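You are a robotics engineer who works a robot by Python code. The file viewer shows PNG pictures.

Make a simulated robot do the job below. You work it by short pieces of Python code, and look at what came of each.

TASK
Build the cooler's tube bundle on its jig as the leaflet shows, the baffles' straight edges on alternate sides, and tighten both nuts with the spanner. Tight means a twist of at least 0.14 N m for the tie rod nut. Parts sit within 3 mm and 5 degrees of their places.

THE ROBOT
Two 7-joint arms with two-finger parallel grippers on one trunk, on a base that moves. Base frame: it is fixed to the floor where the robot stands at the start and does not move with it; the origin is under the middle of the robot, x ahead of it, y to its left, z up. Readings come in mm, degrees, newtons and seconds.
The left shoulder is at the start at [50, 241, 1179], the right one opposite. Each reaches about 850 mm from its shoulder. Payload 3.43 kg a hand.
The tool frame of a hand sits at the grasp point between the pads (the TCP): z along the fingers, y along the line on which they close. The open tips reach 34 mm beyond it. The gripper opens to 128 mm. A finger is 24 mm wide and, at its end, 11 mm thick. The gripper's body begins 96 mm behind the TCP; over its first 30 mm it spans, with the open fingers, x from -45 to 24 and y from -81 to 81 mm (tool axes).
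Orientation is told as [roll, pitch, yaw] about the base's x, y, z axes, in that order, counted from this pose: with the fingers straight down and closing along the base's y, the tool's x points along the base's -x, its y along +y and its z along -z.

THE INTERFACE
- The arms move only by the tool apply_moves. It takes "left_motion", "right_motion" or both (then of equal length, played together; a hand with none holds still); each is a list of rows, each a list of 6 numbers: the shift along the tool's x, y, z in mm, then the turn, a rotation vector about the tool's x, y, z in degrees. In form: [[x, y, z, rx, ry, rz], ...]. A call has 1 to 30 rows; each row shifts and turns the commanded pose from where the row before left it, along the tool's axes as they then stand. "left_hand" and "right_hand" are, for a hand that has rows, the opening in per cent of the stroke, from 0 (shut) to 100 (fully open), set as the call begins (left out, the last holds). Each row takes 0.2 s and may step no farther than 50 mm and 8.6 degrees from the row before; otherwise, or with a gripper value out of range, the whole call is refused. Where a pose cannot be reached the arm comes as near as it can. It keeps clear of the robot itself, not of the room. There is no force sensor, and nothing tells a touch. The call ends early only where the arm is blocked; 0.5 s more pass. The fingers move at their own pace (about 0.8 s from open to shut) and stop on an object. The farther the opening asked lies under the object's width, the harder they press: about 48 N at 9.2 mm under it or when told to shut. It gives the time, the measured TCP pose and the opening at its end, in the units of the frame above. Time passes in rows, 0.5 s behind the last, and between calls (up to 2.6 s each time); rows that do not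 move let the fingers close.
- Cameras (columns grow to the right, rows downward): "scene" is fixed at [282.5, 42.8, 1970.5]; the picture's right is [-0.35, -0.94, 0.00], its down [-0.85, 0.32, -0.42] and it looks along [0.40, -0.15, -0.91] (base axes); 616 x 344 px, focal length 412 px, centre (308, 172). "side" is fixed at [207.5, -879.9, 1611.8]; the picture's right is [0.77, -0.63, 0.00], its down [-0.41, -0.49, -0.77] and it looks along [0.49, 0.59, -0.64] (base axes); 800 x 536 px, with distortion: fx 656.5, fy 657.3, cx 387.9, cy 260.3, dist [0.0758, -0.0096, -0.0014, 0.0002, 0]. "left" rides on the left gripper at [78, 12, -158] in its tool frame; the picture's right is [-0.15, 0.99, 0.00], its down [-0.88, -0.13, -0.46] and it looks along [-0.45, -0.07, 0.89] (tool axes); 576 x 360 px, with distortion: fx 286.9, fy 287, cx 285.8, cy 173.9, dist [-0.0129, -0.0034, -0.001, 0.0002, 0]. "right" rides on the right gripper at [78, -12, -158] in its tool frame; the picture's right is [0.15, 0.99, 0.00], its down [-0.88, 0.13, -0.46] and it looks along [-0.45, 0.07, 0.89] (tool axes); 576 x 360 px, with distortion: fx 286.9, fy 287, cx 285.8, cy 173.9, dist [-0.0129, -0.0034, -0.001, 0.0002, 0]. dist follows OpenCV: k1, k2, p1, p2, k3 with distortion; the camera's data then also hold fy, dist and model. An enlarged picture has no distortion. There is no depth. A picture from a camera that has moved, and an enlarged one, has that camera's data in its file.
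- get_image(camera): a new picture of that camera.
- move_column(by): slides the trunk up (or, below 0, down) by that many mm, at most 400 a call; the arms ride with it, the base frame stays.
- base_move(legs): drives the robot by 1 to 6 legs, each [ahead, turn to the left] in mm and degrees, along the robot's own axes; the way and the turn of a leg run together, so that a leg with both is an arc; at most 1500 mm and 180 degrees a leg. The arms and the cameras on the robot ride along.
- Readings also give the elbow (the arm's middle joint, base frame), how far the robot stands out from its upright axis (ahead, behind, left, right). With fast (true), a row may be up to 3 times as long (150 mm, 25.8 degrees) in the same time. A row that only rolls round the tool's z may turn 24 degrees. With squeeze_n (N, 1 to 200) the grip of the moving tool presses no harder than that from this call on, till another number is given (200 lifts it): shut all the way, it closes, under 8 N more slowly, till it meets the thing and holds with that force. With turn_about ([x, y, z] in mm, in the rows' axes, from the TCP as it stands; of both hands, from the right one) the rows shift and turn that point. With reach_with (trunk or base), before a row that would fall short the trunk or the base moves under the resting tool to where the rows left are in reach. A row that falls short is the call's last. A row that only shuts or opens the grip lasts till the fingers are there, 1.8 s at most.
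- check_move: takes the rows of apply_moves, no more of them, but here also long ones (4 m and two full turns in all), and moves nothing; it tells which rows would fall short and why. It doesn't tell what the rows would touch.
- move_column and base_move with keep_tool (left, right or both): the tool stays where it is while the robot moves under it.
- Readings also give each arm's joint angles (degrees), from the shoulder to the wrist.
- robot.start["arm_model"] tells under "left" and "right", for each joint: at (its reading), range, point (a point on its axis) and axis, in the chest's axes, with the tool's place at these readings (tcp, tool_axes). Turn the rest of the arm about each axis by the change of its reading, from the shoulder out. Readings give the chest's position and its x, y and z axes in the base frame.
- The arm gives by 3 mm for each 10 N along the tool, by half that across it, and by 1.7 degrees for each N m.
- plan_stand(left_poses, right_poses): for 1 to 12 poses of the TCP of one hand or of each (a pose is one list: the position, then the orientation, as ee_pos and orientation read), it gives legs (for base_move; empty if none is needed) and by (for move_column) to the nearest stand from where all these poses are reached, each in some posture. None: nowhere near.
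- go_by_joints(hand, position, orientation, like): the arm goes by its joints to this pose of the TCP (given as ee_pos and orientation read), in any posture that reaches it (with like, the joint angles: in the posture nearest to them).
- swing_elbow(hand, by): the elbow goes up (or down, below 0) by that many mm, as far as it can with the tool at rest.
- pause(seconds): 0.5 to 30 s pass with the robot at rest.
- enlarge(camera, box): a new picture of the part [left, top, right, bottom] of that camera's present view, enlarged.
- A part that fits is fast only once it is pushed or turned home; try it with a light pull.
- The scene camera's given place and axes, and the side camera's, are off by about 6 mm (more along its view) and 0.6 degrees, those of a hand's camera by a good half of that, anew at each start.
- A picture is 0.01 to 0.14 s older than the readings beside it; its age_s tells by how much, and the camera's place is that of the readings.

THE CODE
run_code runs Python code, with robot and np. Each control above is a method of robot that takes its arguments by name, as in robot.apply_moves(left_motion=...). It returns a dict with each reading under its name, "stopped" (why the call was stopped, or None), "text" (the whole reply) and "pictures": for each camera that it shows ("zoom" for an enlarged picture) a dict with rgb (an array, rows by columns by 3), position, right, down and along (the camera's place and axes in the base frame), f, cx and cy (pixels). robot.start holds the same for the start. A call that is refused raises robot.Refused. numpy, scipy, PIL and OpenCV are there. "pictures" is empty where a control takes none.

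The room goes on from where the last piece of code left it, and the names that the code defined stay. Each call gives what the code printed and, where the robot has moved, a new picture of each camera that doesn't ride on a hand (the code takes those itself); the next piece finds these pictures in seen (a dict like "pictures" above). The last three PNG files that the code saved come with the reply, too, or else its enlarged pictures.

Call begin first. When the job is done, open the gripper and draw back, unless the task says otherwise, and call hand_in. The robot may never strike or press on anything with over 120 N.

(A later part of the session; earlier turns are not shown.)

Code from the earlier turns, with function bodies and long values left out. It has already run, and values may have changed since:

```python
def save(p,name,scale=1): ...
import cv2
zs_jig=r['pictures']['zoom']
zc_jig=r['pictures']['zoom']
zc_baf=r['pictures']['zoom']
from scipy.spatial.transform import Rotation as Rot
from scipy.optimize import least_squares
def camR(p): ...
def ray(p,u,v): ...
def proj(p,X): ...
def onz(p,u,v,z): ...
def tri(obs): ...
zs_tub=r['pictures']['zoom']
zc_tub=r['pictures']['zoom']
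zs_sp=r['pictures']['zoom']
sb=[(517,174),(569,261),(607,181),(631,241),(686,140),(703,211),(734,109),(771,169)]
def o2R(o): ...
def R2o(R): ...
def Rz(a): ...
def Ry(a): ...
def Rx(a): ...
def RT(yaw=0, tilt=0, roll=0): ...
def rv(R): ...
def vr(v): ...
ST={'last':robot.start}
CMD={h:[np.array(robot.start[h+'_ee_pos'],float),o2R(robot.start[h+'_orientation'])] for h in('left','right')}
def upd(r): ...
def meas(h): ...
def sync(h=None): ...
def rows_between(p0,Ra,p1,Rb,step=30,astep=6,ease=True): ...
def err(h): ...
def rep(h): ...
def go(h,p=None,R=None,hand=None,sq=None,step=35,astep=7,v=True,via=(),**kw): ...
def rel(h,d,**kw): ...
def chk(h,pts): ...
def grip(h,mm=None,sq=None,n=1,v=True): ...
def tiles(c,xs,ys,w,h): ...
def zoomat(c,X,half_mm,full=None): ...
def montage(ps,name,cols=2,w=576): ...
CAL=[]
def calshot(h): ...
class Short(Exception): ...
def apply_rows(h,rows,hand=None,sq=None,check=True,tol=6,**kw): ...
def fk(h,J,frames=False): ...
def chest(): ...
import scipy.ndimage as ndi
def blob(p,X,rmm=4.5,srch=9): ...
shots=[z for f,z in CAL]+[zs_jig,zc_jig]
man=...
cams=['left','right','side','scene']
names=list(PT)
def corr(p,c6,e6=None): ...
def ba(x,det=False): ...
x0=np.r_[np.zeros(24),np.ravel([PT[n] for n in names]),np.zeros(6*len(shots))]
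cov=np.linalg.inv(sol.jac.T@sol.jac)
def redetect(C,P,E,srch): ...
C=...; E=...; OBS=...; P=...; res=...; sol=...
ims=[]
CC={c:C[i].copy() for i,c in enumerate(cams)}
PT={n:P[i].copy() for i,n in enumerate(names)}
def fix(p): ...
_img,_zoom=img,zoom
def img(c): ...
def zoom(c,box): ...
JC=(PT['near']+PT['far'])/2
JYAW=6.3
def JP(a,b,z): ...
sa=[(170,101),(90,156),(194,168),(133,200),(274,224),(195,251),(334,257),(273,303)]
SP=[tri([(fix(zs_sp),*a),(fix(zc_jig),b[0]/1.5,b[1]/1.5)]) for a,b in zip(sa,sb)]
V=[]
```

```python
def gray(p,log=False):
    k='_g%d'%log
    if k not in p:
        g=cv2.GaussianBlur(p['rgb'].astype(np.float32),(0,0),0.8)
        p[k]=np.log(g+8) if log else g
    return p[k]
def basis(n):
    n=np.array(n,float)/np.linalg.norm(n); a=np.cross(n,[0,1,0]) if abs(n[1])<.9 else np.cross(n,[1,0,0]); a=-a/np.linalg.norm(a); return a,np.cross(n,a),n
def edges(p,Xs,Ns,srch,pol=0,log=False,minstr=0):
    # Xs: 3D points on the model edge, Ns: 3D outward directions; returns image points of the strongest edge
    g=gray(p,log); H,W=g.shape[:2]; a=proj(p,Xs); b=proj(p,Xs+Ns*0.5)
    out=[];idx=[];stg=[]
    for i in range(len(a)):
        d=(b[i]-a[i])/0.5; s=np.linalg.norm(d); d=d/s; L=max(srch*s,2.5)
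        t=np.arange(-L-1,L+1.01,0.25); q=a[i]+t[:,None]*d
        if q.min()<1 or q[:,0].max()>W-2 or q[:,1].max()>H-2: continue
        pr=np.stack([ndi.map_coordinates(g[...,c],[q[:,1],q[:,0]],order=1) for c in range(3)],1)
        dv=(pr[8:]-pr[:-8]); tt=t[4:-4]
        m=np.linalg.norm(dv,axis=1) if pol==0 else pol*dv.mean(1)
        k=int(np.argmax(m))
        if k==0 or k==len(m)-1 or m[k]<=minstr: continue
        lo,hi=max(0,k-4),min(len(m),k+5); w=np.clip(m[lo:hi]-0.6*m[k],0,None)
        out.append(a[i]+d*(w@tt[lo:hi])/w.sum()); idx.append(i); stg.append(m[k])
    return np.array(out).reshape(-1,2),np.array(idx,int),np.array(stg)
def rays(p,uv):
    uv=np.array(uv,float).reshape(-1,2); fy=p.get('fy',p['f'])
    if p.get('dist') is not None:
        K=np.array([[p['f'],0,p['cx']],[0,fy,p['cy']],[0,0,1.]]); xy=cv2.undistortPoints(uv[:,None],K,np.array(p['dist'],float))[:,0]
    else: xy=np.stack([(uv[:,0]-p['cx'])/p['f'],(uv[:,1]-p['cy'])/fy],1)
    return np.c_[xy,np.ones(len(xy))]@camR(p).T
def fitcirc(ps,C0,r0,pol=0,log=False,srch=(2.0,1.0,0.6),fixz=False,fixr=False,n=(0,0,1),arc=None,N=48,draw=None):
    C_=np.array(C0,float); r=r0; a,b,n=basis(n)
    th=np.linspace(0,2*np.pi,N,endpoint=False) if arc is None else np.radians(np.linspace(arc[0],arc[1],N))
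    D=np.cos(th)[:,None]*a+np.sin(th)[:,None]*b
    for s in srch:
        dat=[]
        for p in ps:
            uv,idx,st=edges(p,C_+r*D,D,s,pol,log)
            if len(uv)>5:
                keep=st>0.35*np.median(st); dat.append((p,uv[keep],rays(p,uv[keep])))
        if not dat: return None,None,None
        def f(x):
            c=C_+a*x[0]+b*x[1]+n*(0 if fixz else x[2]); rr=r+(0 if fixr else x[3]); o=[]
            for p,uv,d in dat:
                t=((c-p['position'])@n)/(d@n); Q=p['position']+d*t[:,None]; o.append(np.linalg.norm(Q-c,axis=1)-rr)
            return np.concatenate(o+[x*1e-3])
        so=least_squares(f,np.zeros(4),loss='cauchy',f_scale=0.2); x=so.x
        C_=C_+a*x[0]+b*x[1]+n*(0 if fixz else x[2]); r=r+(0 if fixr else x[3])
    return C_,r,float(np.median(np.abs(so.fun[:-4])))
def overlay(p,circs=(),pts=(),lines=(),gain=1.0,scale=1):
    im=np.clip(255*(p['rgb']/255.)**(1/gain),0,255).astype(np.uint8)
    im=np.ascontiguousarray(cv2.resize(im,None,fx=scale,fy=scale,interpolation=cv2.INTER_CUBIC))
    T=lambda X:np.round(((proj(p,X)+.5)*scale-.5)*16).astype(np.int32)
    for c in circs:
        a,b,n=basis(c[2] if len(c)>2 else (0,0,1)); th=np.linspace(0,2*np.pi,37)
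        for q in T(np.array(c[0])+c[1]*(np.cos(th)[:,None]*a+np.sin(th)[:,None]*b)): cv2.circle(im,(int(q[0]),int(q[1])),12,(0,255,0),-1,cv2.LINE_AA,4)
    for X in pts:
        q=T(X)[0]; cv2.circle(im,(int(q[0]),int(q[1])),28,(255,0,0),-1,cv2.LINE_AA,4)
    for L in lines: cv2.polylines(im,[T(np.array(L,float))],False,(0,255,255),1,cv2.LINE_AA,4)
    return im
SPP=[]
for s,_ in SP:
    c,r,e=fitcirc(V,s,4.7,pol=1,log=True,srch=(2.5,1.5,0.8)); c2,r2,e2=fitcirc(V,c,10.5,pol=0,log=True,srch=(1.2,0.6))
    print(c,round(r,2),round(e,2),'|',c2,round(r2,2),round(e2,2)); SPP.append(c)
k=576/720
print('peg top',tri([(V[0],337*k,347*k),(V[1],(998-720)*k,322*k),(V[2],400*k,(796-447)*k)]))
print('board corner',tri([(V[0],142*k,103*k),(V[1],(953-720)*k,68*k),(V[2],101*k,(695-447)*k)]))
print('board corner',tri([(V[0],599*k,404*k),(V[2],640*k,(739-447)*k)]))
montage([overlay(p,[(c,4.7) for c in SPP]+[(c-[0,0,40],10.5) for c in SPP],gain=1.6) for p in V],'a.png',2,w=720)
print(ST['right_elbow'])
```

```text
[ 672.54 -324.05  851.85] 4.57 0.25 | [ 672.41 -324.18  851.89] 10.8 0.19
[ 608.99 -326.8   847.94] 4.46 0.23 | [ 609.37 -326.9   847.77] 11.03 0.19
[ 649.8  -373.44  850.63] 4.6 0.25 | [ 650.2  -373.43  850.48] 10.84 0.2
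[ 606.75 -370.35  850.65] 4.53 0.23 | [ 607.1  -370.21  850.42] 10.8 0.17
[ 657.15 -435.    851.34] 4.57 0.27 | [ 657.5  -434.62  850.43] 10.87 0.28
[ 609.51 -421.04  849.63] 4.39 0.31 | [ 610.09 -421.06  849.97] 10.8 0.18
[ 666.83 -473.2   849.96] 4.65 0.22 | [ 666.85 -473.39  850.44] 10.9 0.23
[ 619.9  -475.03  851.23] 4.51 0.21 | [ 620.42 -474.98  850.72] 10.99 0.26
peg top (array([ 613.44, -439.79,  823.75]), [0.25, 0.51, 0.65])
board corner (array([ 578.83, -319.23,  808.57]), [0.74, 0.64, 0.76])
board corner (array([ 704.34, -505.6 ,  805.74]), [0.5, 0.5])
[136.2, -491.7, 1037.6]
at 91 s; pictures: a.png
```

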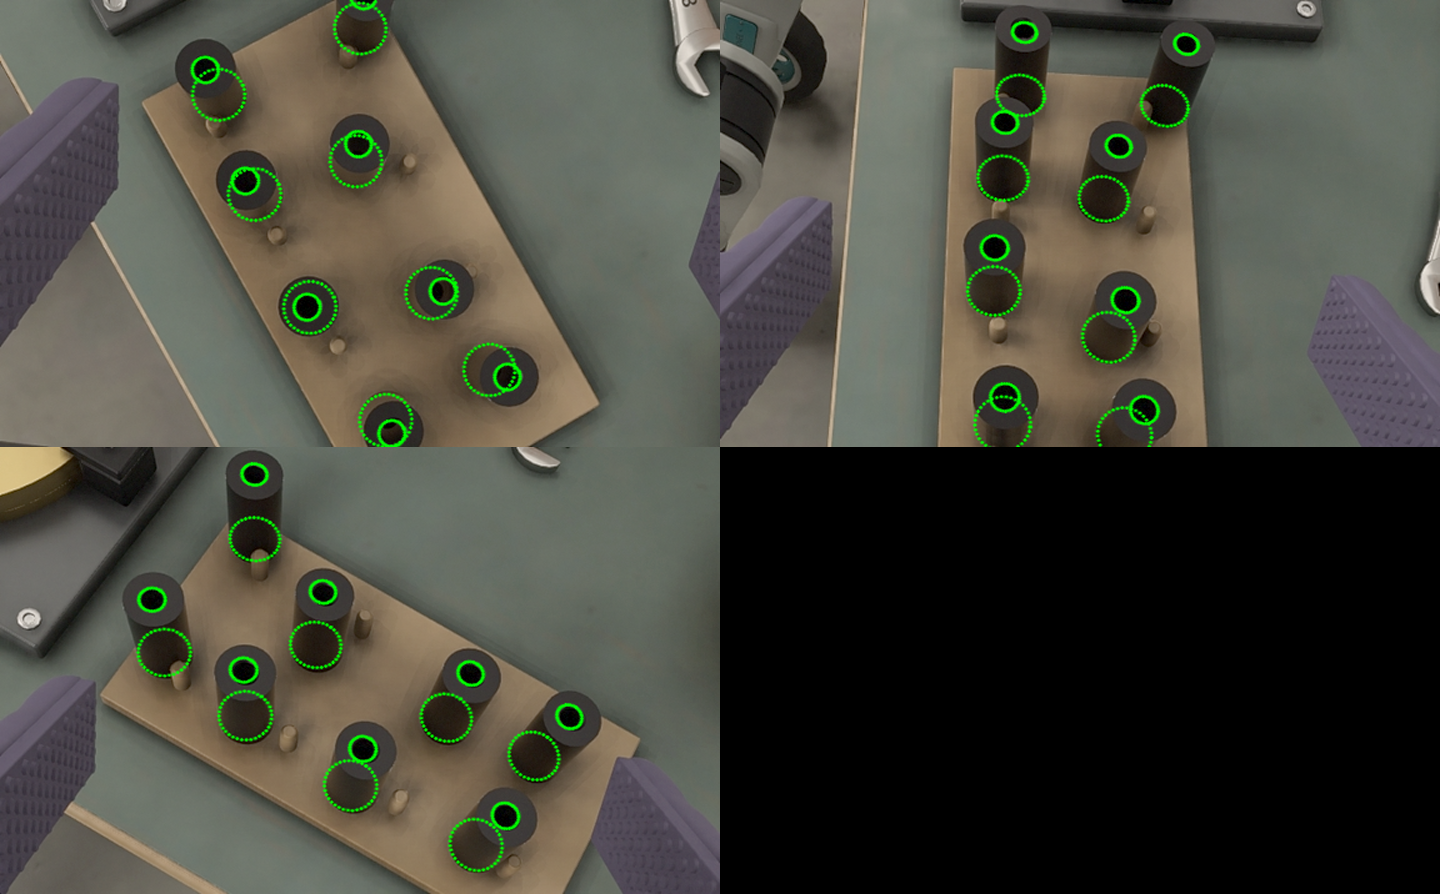

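```python
SPP=[np.r_[c[:2],850.4] for c in SPP]
SPP[0][:2]=[672.9,-323.5]; SPP[1][:2]=[609.0,-327.6]
def rep(h):
    e=err(h); print(h,'at',meas(h)[0],R2o(meas(h)[1]),'err',e[0],e[1],'open',ST[h+'_opening'],'J',np.round(ST[h+'_joint angles']).astype(int).tolist(),'elb',np.round(ST[h+'_elbow']).astype(int).tolist())
def fine(h,p,R,pt=(0,0,0),tol=0.3,atol=0.15,n=4,v=True,axes=(1,1,1)):
    # bring the tool point pt (tool frame) to p, by the readings
    p=np.array(p,float); pt=np.array(pt,float); hist=[]
    for i in range(n+1):
        mp,mR=meas(h); e=(p-(mp+mR@pt))*axes; w=rv(R@mR.T); hist.append((e.round(1).tolist(),round(float(np.linalg.norm(w)),2)))
        if (np.linalg.norm(e)<tol and np.linalg.norm(w)<atol) or i==n: break
        cp,cR=CMD[h]; nR=vr(w*0.9)@cR; npos=cp+cR@pt+e*0.9-nR@pt
        apply_rows(h,rows_between(cp,cR,npos,nR),check=False)
    if v: print('fine',hist)
    return e
def goto(h,p,R,pt=(0,0,0),keep=False,**kw):
    tgt=np.array(p,float)-R@np.array(pt,float)
    return go(h,tgt,R,**kw)
RS=RT(96.3,45,180); G=np.array([0,0,22.])
goto('right',SPP[1]+[0,0,60],RS,G,hand=32/1.28)
fine('right',SPP[1]+[0,0,60],RS,G)
goto('right',SPP[1]+[0,0,24],RS,G)
fine('right',SPP[1]+[0,0,24],RS,G); rep('right')
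f=img('right'); z=zoomat('right',SPP[1],45,f)
print(fitcirc([z],SPP[1],4.6,pol=1,log=True,fixz=True))
montage([overlay(f,[(SPP[1],4.6)]),overlay(z,[(SPP[1],4.6)],gain=1.5)],'a.png',2,w=720)
```

```text
right at [ 609.1 -343.6  924.3] [ -0.2  44.9 -83.9] err [-1.61 -0.54 -1.66] [-0.11  0.13 -0.06] open 32.2 J [-53, 114, 22, 88, -22, 68, -112] elb [366, -524, 1240]
fine [([1.6, 0.6, 1.7], 0.18), ([-0.8, -0.2, 0.1], 0.18), ([0.2, -0.7, 1.2], 0.18), ([2.2, 0.8, -1.8], 0.41), ([-1.5, -0.5, -0.8], 0.3)]
right at [ 609.4 -344.5  887.5] [  0.4  44.9 -83.4] err [-1.31 -1.44 -2.46] [-0.07 -0.29  0.02] open 32.2 J [-61, 116, 23, 85, -19, 64, -118] elb [386, -517, 1236]
fine [([1.2, 1.5, 2.5], 0.3), ([-0.1, -1.9, -0.8], 0.48), ([-0.4, -0.0, 1.0], 0.25), ([-0.2, -0.1, 0.9], 0.71), ([0.6, -0.2, -1.2], 0.42)]
right at [ 610.  -343.   891.1] [  0.   45.3 -84. ] err [-1.09  0.65 -2.03] [ 0.02  0.13 -0.26] open 32.2 J [-60, 115, 23, 85, -19, 65, -118] elb [381, -520, 1232]
(array([ 608.68, -327.74,  850.4 ]), np.float64(4.605796265523372), 0.09996299307944945)
at 99 s; pictures: scene, side, a.png
```

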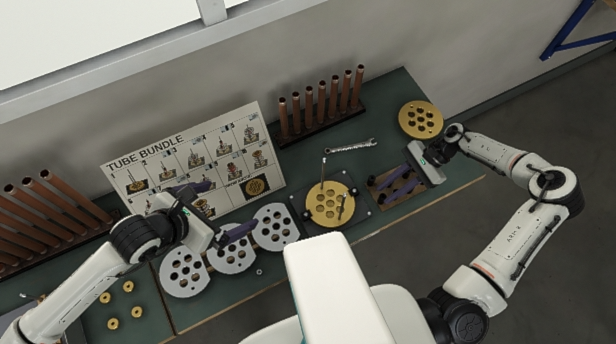

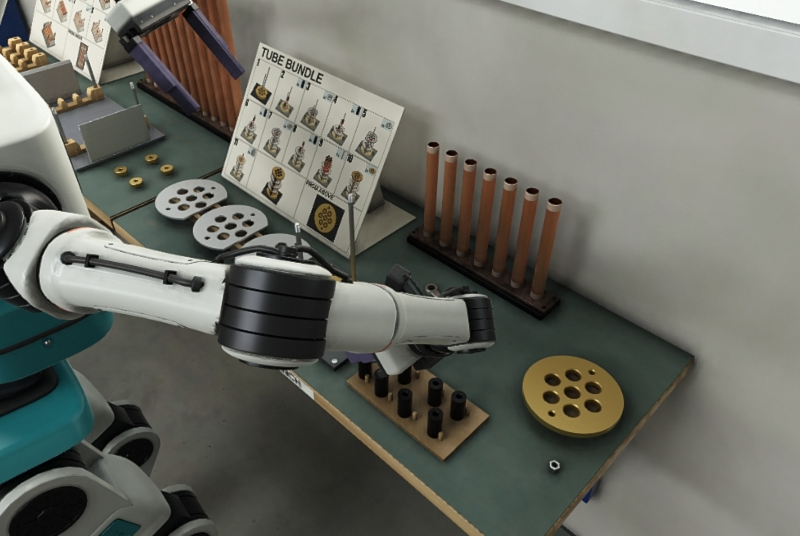

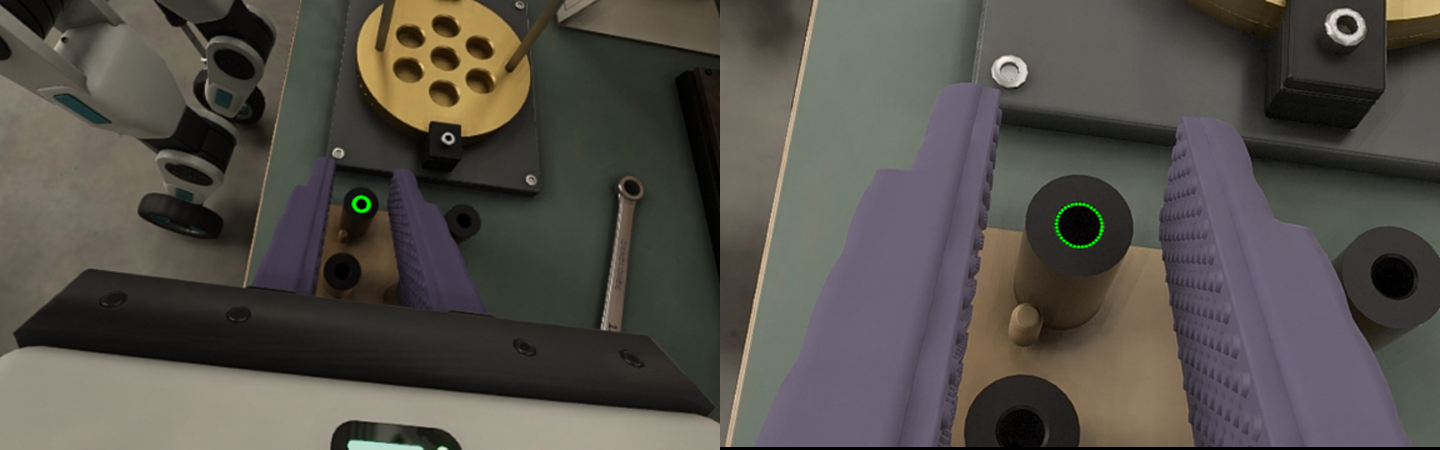

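```python
rel('right',[0,0,10],v=False)
def probe(tag):
    z=zoomat('right',SPP[1],45); c,r,e=fitcirc([z],SPP[1],4.6,pol=1,log=True,fixz=True,srch=(3,1.5,.7))
    e_=err('right'); print(tag,'cmd',CMD['right'][0],'meas',meas('right')[0],'err',e_[0],e_[1],'bore',c[:2],ST['right_joint angles'],ST['chest position'])
probe('start')
for d in [(0,0,0)]*2+[(0.5,0,0)]*5+[(-0.5,0,0)]*5+[(0,0,-.7)]*4:
    R=CMD['right'][1]; apply_rows('right',[list(R.T@np.array(d,float))+[0,0,0]],check=False); probe(d)
upd(robot.pause(seconds=1)); probe('pause')
upd(robot.pause(seconds=2)); probe('pause')
```

```text
start cmd [ 611.09 -343.65  903.13] meas [ 607.6 -345.7  899.5] err [-3.49 -2.05 -3.63] [-0.16 -0.04 -0.3 ] bore [ 607.84 -327.96] [-58.0, 114.6, 22.4, 85.7, -19.9, 65.7, -116.8] [203.9, -0.4, 1180.0]
(0, 0, 0) cmd [ 611.09 -343.65  903.13] meas [ 607.8 -345.7  899.3] err [-3.29 -2.05 -3.83] [-0.17  0.04 -0.23] bore [ 608.31 -327.82] [-58.0, 114.7, 22.5, 85.6, -19.8, 65.7, -116.9] [204.1, -0.4, 1180.0]
(0, 0, 0) cmd [ 611.09 -343.65  903.13] meas [ 607.9 -345.6  899.4] err [-3.19 -1.95 -3.73] [-0.18  0.1   0.04] bore [ 608.31 -327.92] [-58.1, 114.7, 22.5, 85.6, -19.8, 65.7, -116.9] [204.1, -0.5, 1180.0]
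(0.5, 0, 0) cmd [ 611.59 -343.65  903.13] meas [ 609.5 -345.6  900.5] err [-2.09 -1.95 -2.63] [-0.18  0.1   0.04] bore [ 608.47 -328.51] [-58.4, 115.0, 22.7, 85.4, -19.6, 65.7, -117.0] [204.2, -0.4, 1180.0]
(0.5, 0, 0) cmd [ 612.09 -343.65  903.13] meas [ 609.4 -345.7  900.4] err [-2.69 -2.05 -2.73] [-0.18  0.1   0.04] bore [ 608.02 -328.69] [-58.4, 115.0, 22.7, 85.4, -19.6, 65.7, -116.9] [204.1, -0.5, 1180.0]
(0.5, 0, 0) cmd [ 612.59 -343.65  903.13] meas [ 610.9 -343.9  900.2] err [-1.69 -0.25 -2.93] [-0.18  0.1   0.04] bore [ 607.08 -327.78] [-58.4, 115.2, 22.8, 85.4, -19.4, 65.6, -116.8] [204.1, -0.5, 1180.0]
(0.5, 0, 0) cmd [ 613.09 -343.65  903.13] meas [ 610.8 -343.8  900.1] err [-2.29 -0.15 -3.03] [-0.18  0.1   0.04] bore [ 607.28 -327.92] [-58.4, 115.2, 22.8, 85.4, -19.4, 65.6, -116.8] [204.1, -0.4, 1180.0]
(0.5, 0, 0) cmd [ 613.59 -343.65  903.13] meas [ 611.9 -344.1  901. ] err [-1.69 -0.45 -2.13] [-0.18  0.1   0.04] bore [ 609.32 -328.54] [-58.6, 115.3, 23.0, 85.1, -19.3, 65.7, -116.9] [204.1, -0.4, 1180.0]
(-0.5, 0, 0) cmd [ 613.09 -343.65  903.13] meas [ 610.6 -345.4  901.3] err [-2.49 -1.75 -1.83] [-0.18  0.1   0.04] bore [ 606.74 -327.55] [-58.0, 114.9, 22.6, 85.6, -19.7, 65.7, -116.7] [204.0, -0.5, 1180.0]
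(-0.5, 0, 0) cmd [ 612.59 -343.65  903.13] meas [ 611.1 -345.2  901. ] err [-1.49 -1.55 -2.13] [-0.18  0.1   0.04] bore [ 606.89 -327.53] [-58.2, 115.0, 22.7, 85.5, -19.6, 65.7, -116.7] [204.1, -0.4, 1180.0]
(-0.5, 0, 0) cmd [ 612.09 -343.65  903.13] meas [ 610.5 -344.3  901.2] err [-1.59 -0.65 -1.93] [-0.18  0.1   0.04] bore [ 608.92 -328.16] [-58.2, 115.1, 22.7, 85.5, -19.6, 65.7, -116.7] [204.1, -0.4, 1180.0]
(-0.5, 0, 0) cmd [ 611.59 -343.65  903.13] meas [ 609.7 -345.2  900.4] err [-1.89 -1.55 -2.73] [-0.18  0.1   0.04] bore [ 608.52 -329.83] [-58.1, 114.8, 22.6, 85.7, -19.7, 65.6, -116.8] [204.0, -0.5, 1180.0]
(-0.5, 0, 0) cmd [ 611.09 -343.65  903.13] meas [ 609.2 -345.6  899.5] err [-1.89 -1.95 -3.63] [-0.18  0.1   0.04] bore [ 608.97 -328.3 ] [-57.9, 114.8, 22.5, 85.7, -19.8, 65.7, -116.7] [204.1, -0.4, 1180.0]
(0, 0, -0.7) cmd [ 611.09 -343.65  902.43] meas [ 609.1 -345.5  900.2] err [-1.99 -1.85 -2.23] [-0.07  0.05 -0.23] bore [ 608.57 -328.22] [-58.1, 114.8, 22.6, 85.7, -19.7, 65.6, -116.8] [204.1, -0.5, 1180.0]
(0, 0, -0.7) cmd [ 611.09 -343.65  901.73] meas [ 609.3 -345.4  899.7] err [-1.79 -1.75 -2.03] [-0.18  0.1  -0.06] bore [ 608.76 -328.07] [-58.3, 114.8, 22.6, 85.6, -19.7, 65.5, -116.9] [204.1, -0.5, 1180.0]
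(0, 0, -0.7) cmd [ 611.09 -343.65  901.03] meas [ 608.6 -346.   897.5] err [-2.49 -2.35 -3.53] [-0.18  0.1  -0.06] bore [ 609.43 -328.13] [-58.5, 114.8, 22.7, 85.6, -19.6, 65.5, -117.0] [204.1, -0.5, 1180.0]
(0, 0, -0.7) cmd [ 611.09 -343.65  900.33] meas [ 608.7 -346.   897.6] err [-2.39 -2.35 -2.73] [-0.18  0.1  -0.06] bore [ 609.36 -327.98] [-58.5, 114.9, 22.7, 85.6, -19.6, 65.5, -117.0] [204.1, -0.4, 1180.0]
pause cmd [ 611.09 -343.65  900.33] meas [ 608.7 -346.   897.6] err [-2.39 -2.35 -2.73] [-0.18  0.1  -0.06] bore [ 609.39 -328.11] [-58.5, 114.9, 22.7, 85.6, -19.6, 65.5, -117.0] [204.1, -0.4, 1180.0]
pause cmd [ 611.09 -343.65  900.33] meas [ 608.6 -346.   897.6] err [-2.49 -2.35 -2.73] [-0.18  0.1  -0.06] bore [ 609.37 -328.08] [-58.5, 114.9, 22.7, 85.6, -19.6, 65.5, -117.0] [204.1, -0.4, 1180.0]
at 110 s; pictures: scene, side, 248_zoom.png, 251_zoom.png, 254_zoom.png
```

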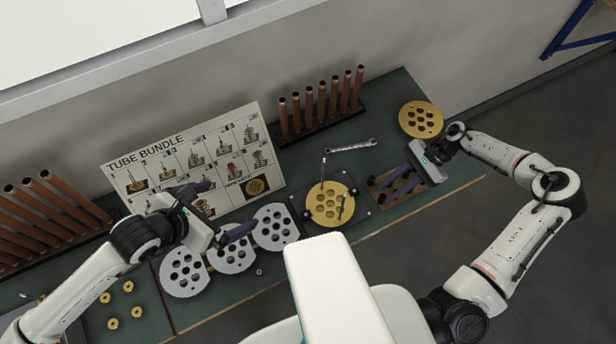

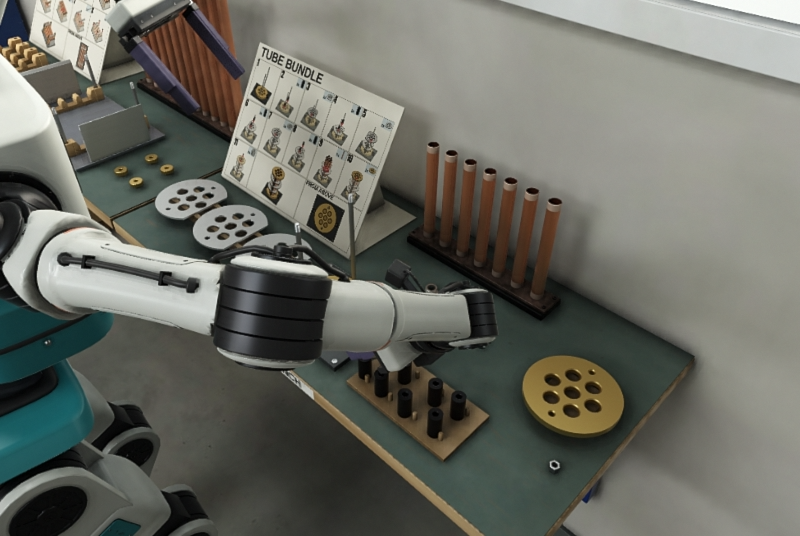

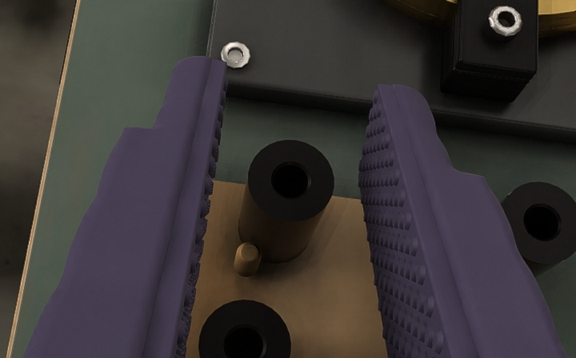

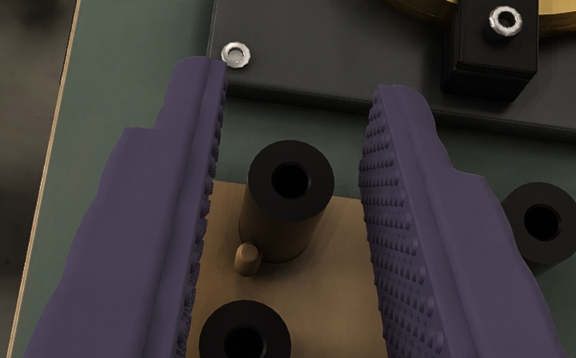

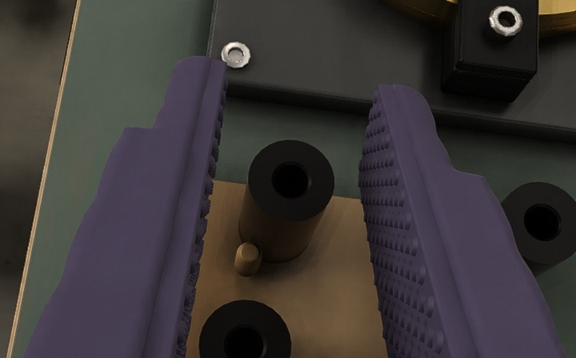

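```python
HE={}
for h in('left','right'):
    L=[z for f,z in CAL if z['cam']==h]
    ts=np.array([z['tR'].T@(z['position']-z['tp']) for z in L]); Rs=Rot.from_matrix([z['tR'].T@camR(z) for z in L]); Rm=Rs.mean()
    print(h,ts.mean(0),ts.std(0),(Rm.inv()*Rs).as_rotvec(degrees=True).std(0)); 
    HE[h]=(ts.mean(0)+Rm.as_matrix()@CC[h][:3],Rm.as_matrix()@vr(CC[h][3:]))
def atpose(p,tp,tR):
    q=dict(p); t,R=HE[p['cam']]; q['position']=tp+tR@t; q['right'],q['down'],q['along']=(tR@R).T; return q
def intool(p): return atpose(p,np.zeros(3),np.eye(3))
off=np.array([-2.2,-1.5,-2.6])
def probe(tag):
    z=zoomat('right',SPP[1],45); q=atpose(z,CMD['right'][0]+off,CMD['right'][1])
    c,r,e=fitcirc([q],SPP[1],4.6,pol=1,log=True,fixz=True,srch=(3,1.5,.7))
    e_=err('right'); print(tag,'err',e_[0],'bore',c[:2],round(r,2))
probe('start')
for d in [(0.5,0,0)]*3+[(-0.5,0,0)]*3+[(0,.5,0)]*3+[(0,-.5,0)]*3+[(6,0,0),(-6,0,0),(-6,0,0),(6,0,0),(0,6,0),(0,-6,0),(0,-6,0),(0,6,0),(0,0,15),(0,0,-15)]:
    R=CMD['right'][1]; apply_rows('right',[list(R.T@np.array(d,float))+[0,0,0]],check=False); probe(d)
montage([img('right')],'a.png',1,w=200)
```

```text
left [  77.3    11.42 -158.58] [0.63 1.15 0.29] [0.07 0.11 0.08]
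right [  76.95  -11.66 -158.63] [0.83 1.15 0.92] [0.05 0.06 0.06]
start err [-2.49 -2.35 -2.73] bore [ 608.75 -327.71] 4.52
(0.5, 0, 0) err [-2.89 -2.35 -2.73] bore [ 609.23 -327.71] 4.56
(0.5, 0, 0) err [-1.29 -0.25 -2.53] bore [ 608.12 -328.09] 4.54
(0.5, 0, 0) err [-1.89 -0.25 -2.63] bore [ 608.94 -327.95] 4.57
(-0.5, 0, 0) err [-1.49 -0.25 -2.63] bore [ 608.5  -327.98] 4.54
(-0.5, 0, 0) err [-3.49 -2.45 -1.93] bore [ 609.5  -327.66] 4.48
(-0.5, 0, 0) err [-2.69 -2.45 -1.83] bore [ 609.01 -327.73] 4.51
(0, 0.5, 0) err [-1.99 -0.05 -2.63] bore [ 608.36 -327.97] 4.57
(0, 0.5, 0) err [-1.89 -0.45 -2.53] bore [ 608.24 -328.01] 4.54
(0, 0.5, 0) err [-1.39 -0.05 -2.23] bore [ 607.98 -327.97] 4.53
(0, -0.5, 0) err [-1.89 -0.75 -0.43] bore [ 608.04 -328.91] 4.54
(0, -0.5, 0) err [-1.89 -1.35 -2.63] bore [ 608.48 -327.96] 4.53
(0, -0.5, 0) err [-1.79 -1.55 -1.03] bore [ 608.45 -328.48] 4.53
(6, 0, 0) err [ 0.11 -2.65 -0.33] bore [ 608.29 -328.13] 4.53
(-6, 0, 0) err [-0.69 -1.65 -2.23] bore [ 607.55 -327.75] 4.51
(-6, 0, 0) err [-1.59 -1.75 -1.63] bore [ 607.79 -327.67] 4.5
(6, 0, 0) err [ 0.11  0.65 -2.53] bore [ 608.12 -329.06] 4.51
(0, 6, 0) err [-0.89 -1.25 -2.03] bore [ 607.24 -328.16] 4.56
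(0, -6, 0) err [-0.59 -0.15 -1.53] bore [ 607.92 -329.73] 4.55
(0, -6, 0) err [-2.49 -1.25 -2.33] bore [ 607.75 -328.48] 4.51
(0, 6, 0) err [-2.09 -0.05 -1.93] bore [ 608.47 -327.28] 4.53
(0, 0, 15) err [-1.49 -3.05 -2.13] bore [ 607.33 -326.12] 4.56
(0, 0, -15) err [-0.09 -1.55 -3.23] bore [ 606.57 -327.68] 4.59
at 120 s; pictures: scene, side, a.png
```

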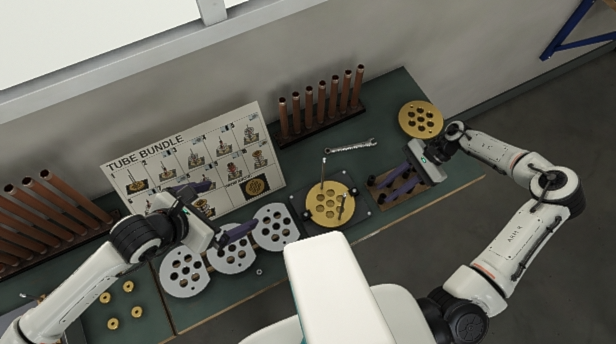

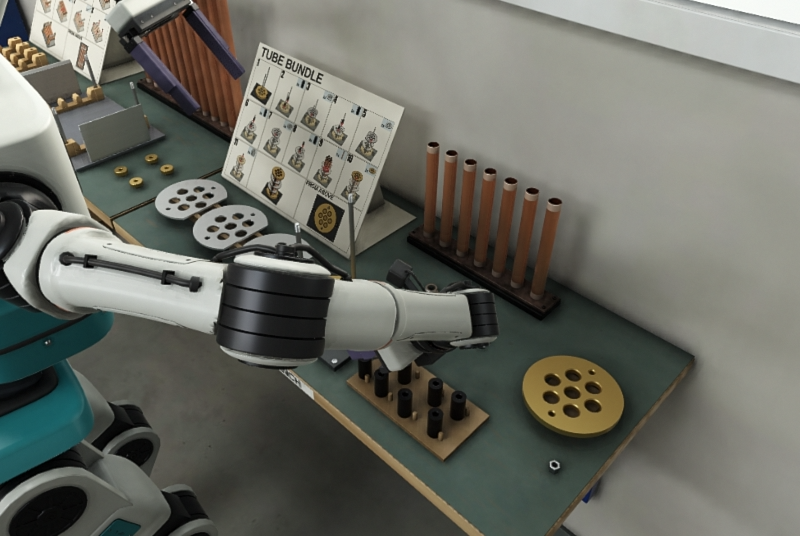

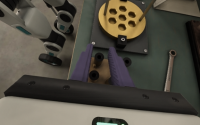

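```python
for h,t in (('left',[77.6,11.7,-158.3]),('right',[77.6,-11.7,-158.3])):
    L=[z for f,z in CAL if z['cam']==h]; Rm=Rot.from_matrix([z['tR'].T@camR(z) for z in L]).mean().as_matrix()
    HE[h]=(np.array(t)+Rm@CC[h][:3],Rm@vr(CC[h][3:]))
def fix(p):
    if p.get('fixed'): return p
    q=corr(p,CC[p['cam']]); q['fixed']=True
    if p['cam'] in HE:
        t,R=HE[p['cam']]; R2=camR(q)@R.T; Rf=vr(0.6*rv(R2@p['tR'].T))@p['tR']
        tp=0.5*(p['tp']+q['position']-Rf@t); q=atpose(q,tp,Rf); q['tp'],q['tR']=tp,Rf
    return q
OFF={h:[np.zeros(3),np.zeros(3)] for h in('left','right')}
OFF['right'][0]=np.array([-1.3,-1.3,-2.2])
def learn(h,k=0.6):
    f=img(h); OFF[h][0]=OFF[h][0]+k*(f['tp']-CMD[h][0]-OFF[h][0]); OFF[h][1]=OFF[h][1]+k*(rv(f['tR']@CMD[h][1].T)-OFF[h][1]); return f
def est(h,pt=(0,0,0)):
    R=vr(OFF[h][1])@CMD[h][1]; return CMD[h][0]+OFF[h][0]+R@np.array(pt,float)
def estR(h): return vr(OFF[h][1])@CMD[h][1]
def lag(h):
    f=img(h); return f['tp']-CMD[h][0]-OFF[h][0], rv(f['tR']@CMD[h][1].T)-OFF[h][1]
def tocmd(h,p,R,pt): return np.array(p,float)-R@np.array(pt,float)-OFF[h][0], vr(-OFF[h][1])@R
def goto(h,p,R=None,pt=(0,0,0),ln=True,via=(),**kw):
    R=estR(h) if R is None else R
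    kw.setdefault('v',False)
    r=go(h,*tocmd(h,p,R,pt),via=[tocmd(h,a,R if b is None else b,pt) for a,b in via],**kw)
    if ln: return learn(h)
def sync(h=None):
    for k in ([h] if h else ['left','right']):
        f=img(k); CMD[k]=[f['tp'].copy(),f['tR'].copy()]; OFF[k]=[np.zeros(3),np.zeros(3)]
def bore(h,X,r=4.6,half=45,srch=(3,1.5,.7)):
    z=zoomat(h,X,half); c,rr,e=fitcirc([z],X,r,pol=1,log=True,fixz=True,srch=srch); return c,rr,e,z
def pick_spacer(i,R=RS):
    X=SPP[i]
    goto('right',X+[0,0,45],R,G,hand=32/1.28)
    goto('right',X+[0,0,22],R,G)
    c,rr,e,z=bore('right',X); d=c-(z['tp']+z['tR']@G); print('bore',c,round(rr,2),round(e,2),'rel',d)
    assert np.linalg.norm((c-X)[:2])<3 and abs(rr-4.55)<0.4
    rel('right',[d[0],d[1],X[2]-4-est('right',G)[2]],step=10,v=False)
    z=zoomat('right',X,45); c,rr,e=fitcirc([z],X,4.6,pol=1,log=True,fixz=True,srch=(3,1.5,.7)); print('before closing: rel',c-(z['tp']+z['tR']@G),'lag',lag('right')[0])
    return z
z=pick_spacer(1)
grip('right',0,sq=30)
z2=zoomat('right',SPP[1],45)
montage([z,z2],'a.png',2)
```

```text
bore [ 608.23 -327.1   850.4 ] 4.63 0.12 rel [  0.85  -0.57 -21.68]
before closing: rel [-0.08  1.51  4.  ] lag [ 0.56 -0.69 -0.03]
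right opening 20.5
at 125 s; pictures: scene, side, a.png
```

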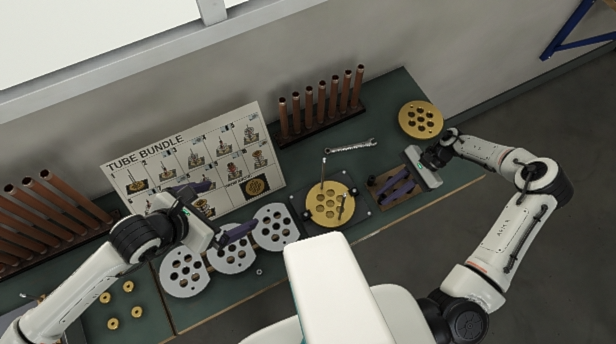

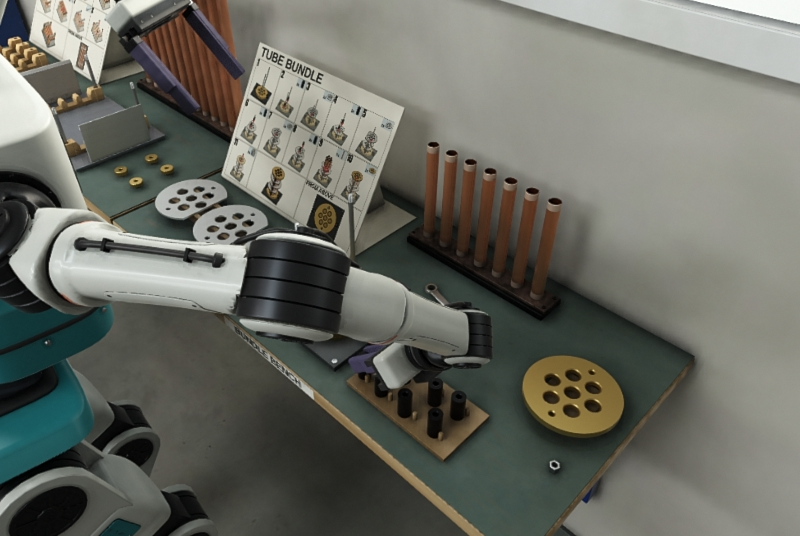

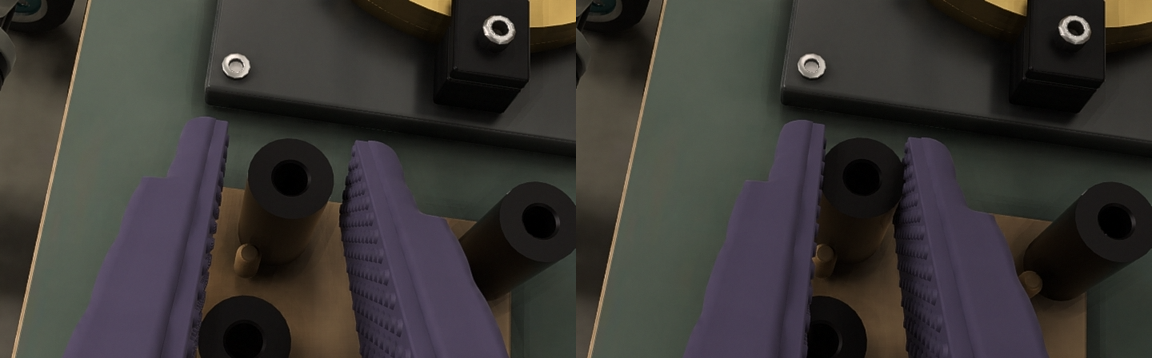

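```python
def inhand_top(h,z,Xw,r=4.6):
    # bore centre in the tool frame, on the horizontal plane through the guess
    c,rr,e=fitcirc([z],Xw,r,pol=1,log=True,fixz=True,srch=(3,1.5,.7)); return z['tR'].T@(c-z['tp']),rr,e
TOP,rr,e=inhand_top('right',z2,SPP[1]); UP=z2['tR'].T@np.array([0,0,1.]); print('top in tool',TOP,rr,e,UP)
rel('right',[0,0,60],v=False)
NEAR,FAR=PT['near'].copy(),PT['far'].copy(); NEAR[2]=FAR[2]=1024.3
SH=42.5
goto('right',[NEAR[0],-290,1090],RS,TOP,via=[([NEAR[0],-327,1060],None)])
goto('right',NEAR+[0,-25,SH+6],RS,TOP); rep('right')
sync('left')
goto('left',[590,0,1075],RT(-85,75,180)); rep('left')
zr=zoomat('right',NEAR+[0,-10,10],45); zl=zoomat('left',NEAR+[0,0,20],40); zc=zoomat('scene',NEAR+[0,0,20],30)
print(inhand_top('right',zr,zr['tp']+zr['tR']@TOP))
T=zr['tp']+zr['tR']@TOP
montage([overlay(p,[(NEAR,3),(T,4.6),(T-[0,0,SH],11)],gain=1.4) for p in (zr,zl,zc)]+[img('left')],'a.png',2,w=720)
```

```text
top in tool [ 3.91 -0.66 20.25] 4.957483154579832 0.023361935168128234 [ 0.71  0.   -0.7 ]
right at [ 599.9 -225.6 1084.3] [  0.   45.1 -83.6] err [-0.74 -1.11 -2.15] [ 0.11  0.04 -0.16] open 20.5 J [-24, 129, 13, 106, -8, 64, -96] elb [350, -479, 1355]
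left at [ 589.4    0.7 1076.8] [-0.4 74.8 94.6] err [-0.6  0.7  1.8] [ 0.21 -0.09 -0.01] open 128.2 J [73, 58, -79, 125, -53, 26, -49] elb [429, 495, 1129]
(array([ 3.9 , -0.61, 20.24]), np.float64(4.972820021790046), 0.03050452246992208)
at 133 s; pictures: scene, side, a.png
```

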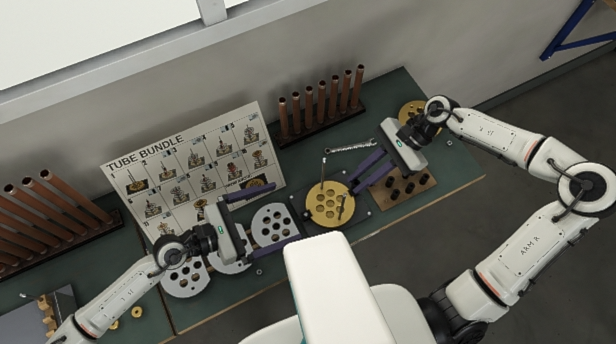

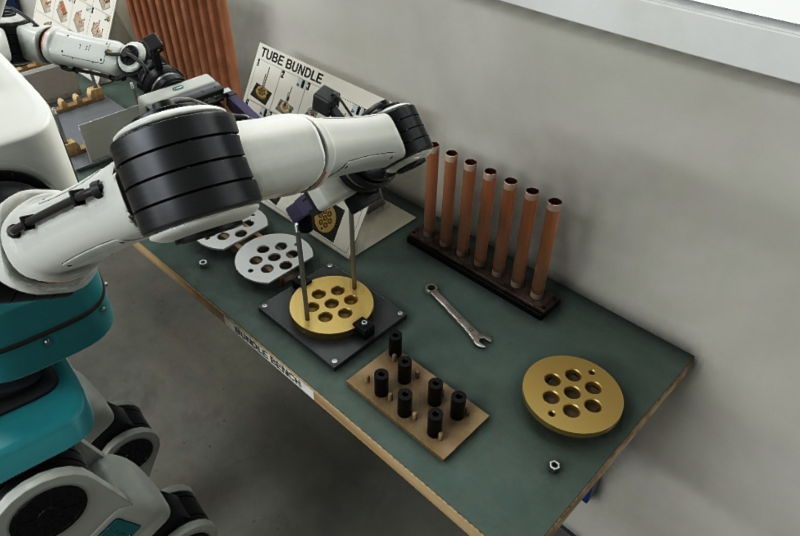

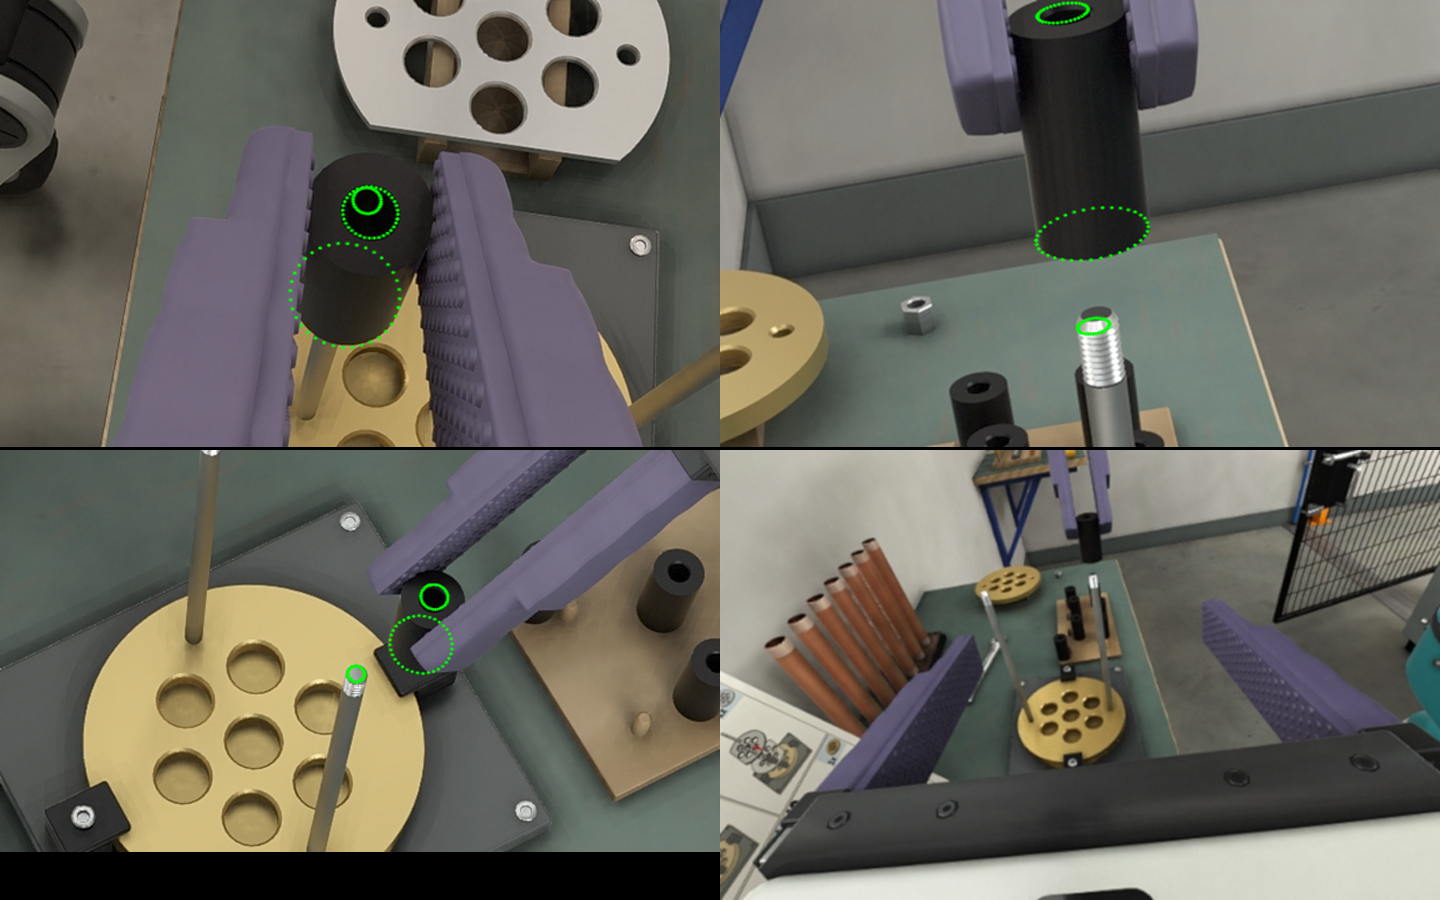

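```python
def raw(p):
    return p
EX=[]
def rawzoomat(c,X,half):
    f=img(c); X=np.array(X,float); uv=proj(f,X)[0]; d=(X-f['position'])@camR(f)[:,2]; H,W=f['rgb'].shape[:2]
    hh=min(max(half*f['f']/d,H/12),H/2); hw=hh*W/H; u=np.clip(uv[0],hw,W-hw); v=np.clip(uv[1],hh,H-hh)
    return _zoom(c,[u-hw,v-hh,u+hw,v+hh])
goto('right',NEAR+[0,-60,SH+6],RS,TOP)
EXV=[]
for q,Q in [([590,0,1075],RT(-85,75,180)),([580,-20,1010],RT(-70,80,180)),([680,-30,1030],RT(-100,78,180))]:
    goto('left',q,Q)
    a=rawzoomat('left',JC*[1,1,0]+[0,0,820],105); b=rawzoomat('left',JC+[0,0,0],48); EXV.append((a,b))
rr_=(rawzoomat('right',JC*[1,1,0]+[0,0,820],115),rawzoomat('right',JC,50)); EXV.append(rr_)
montage([overlay(fix(x),[(NEAR,3),(FAR,3)]+[(PT[n],4) for n in names[:6]]) for ab in EXV for x in ab],'a.png',2,w=576)
montage([ab[1] for ab in EXV],'b.png',2,w=864)
```

```text
at 138 s; pictures: scene, side, a.png, b.png
```

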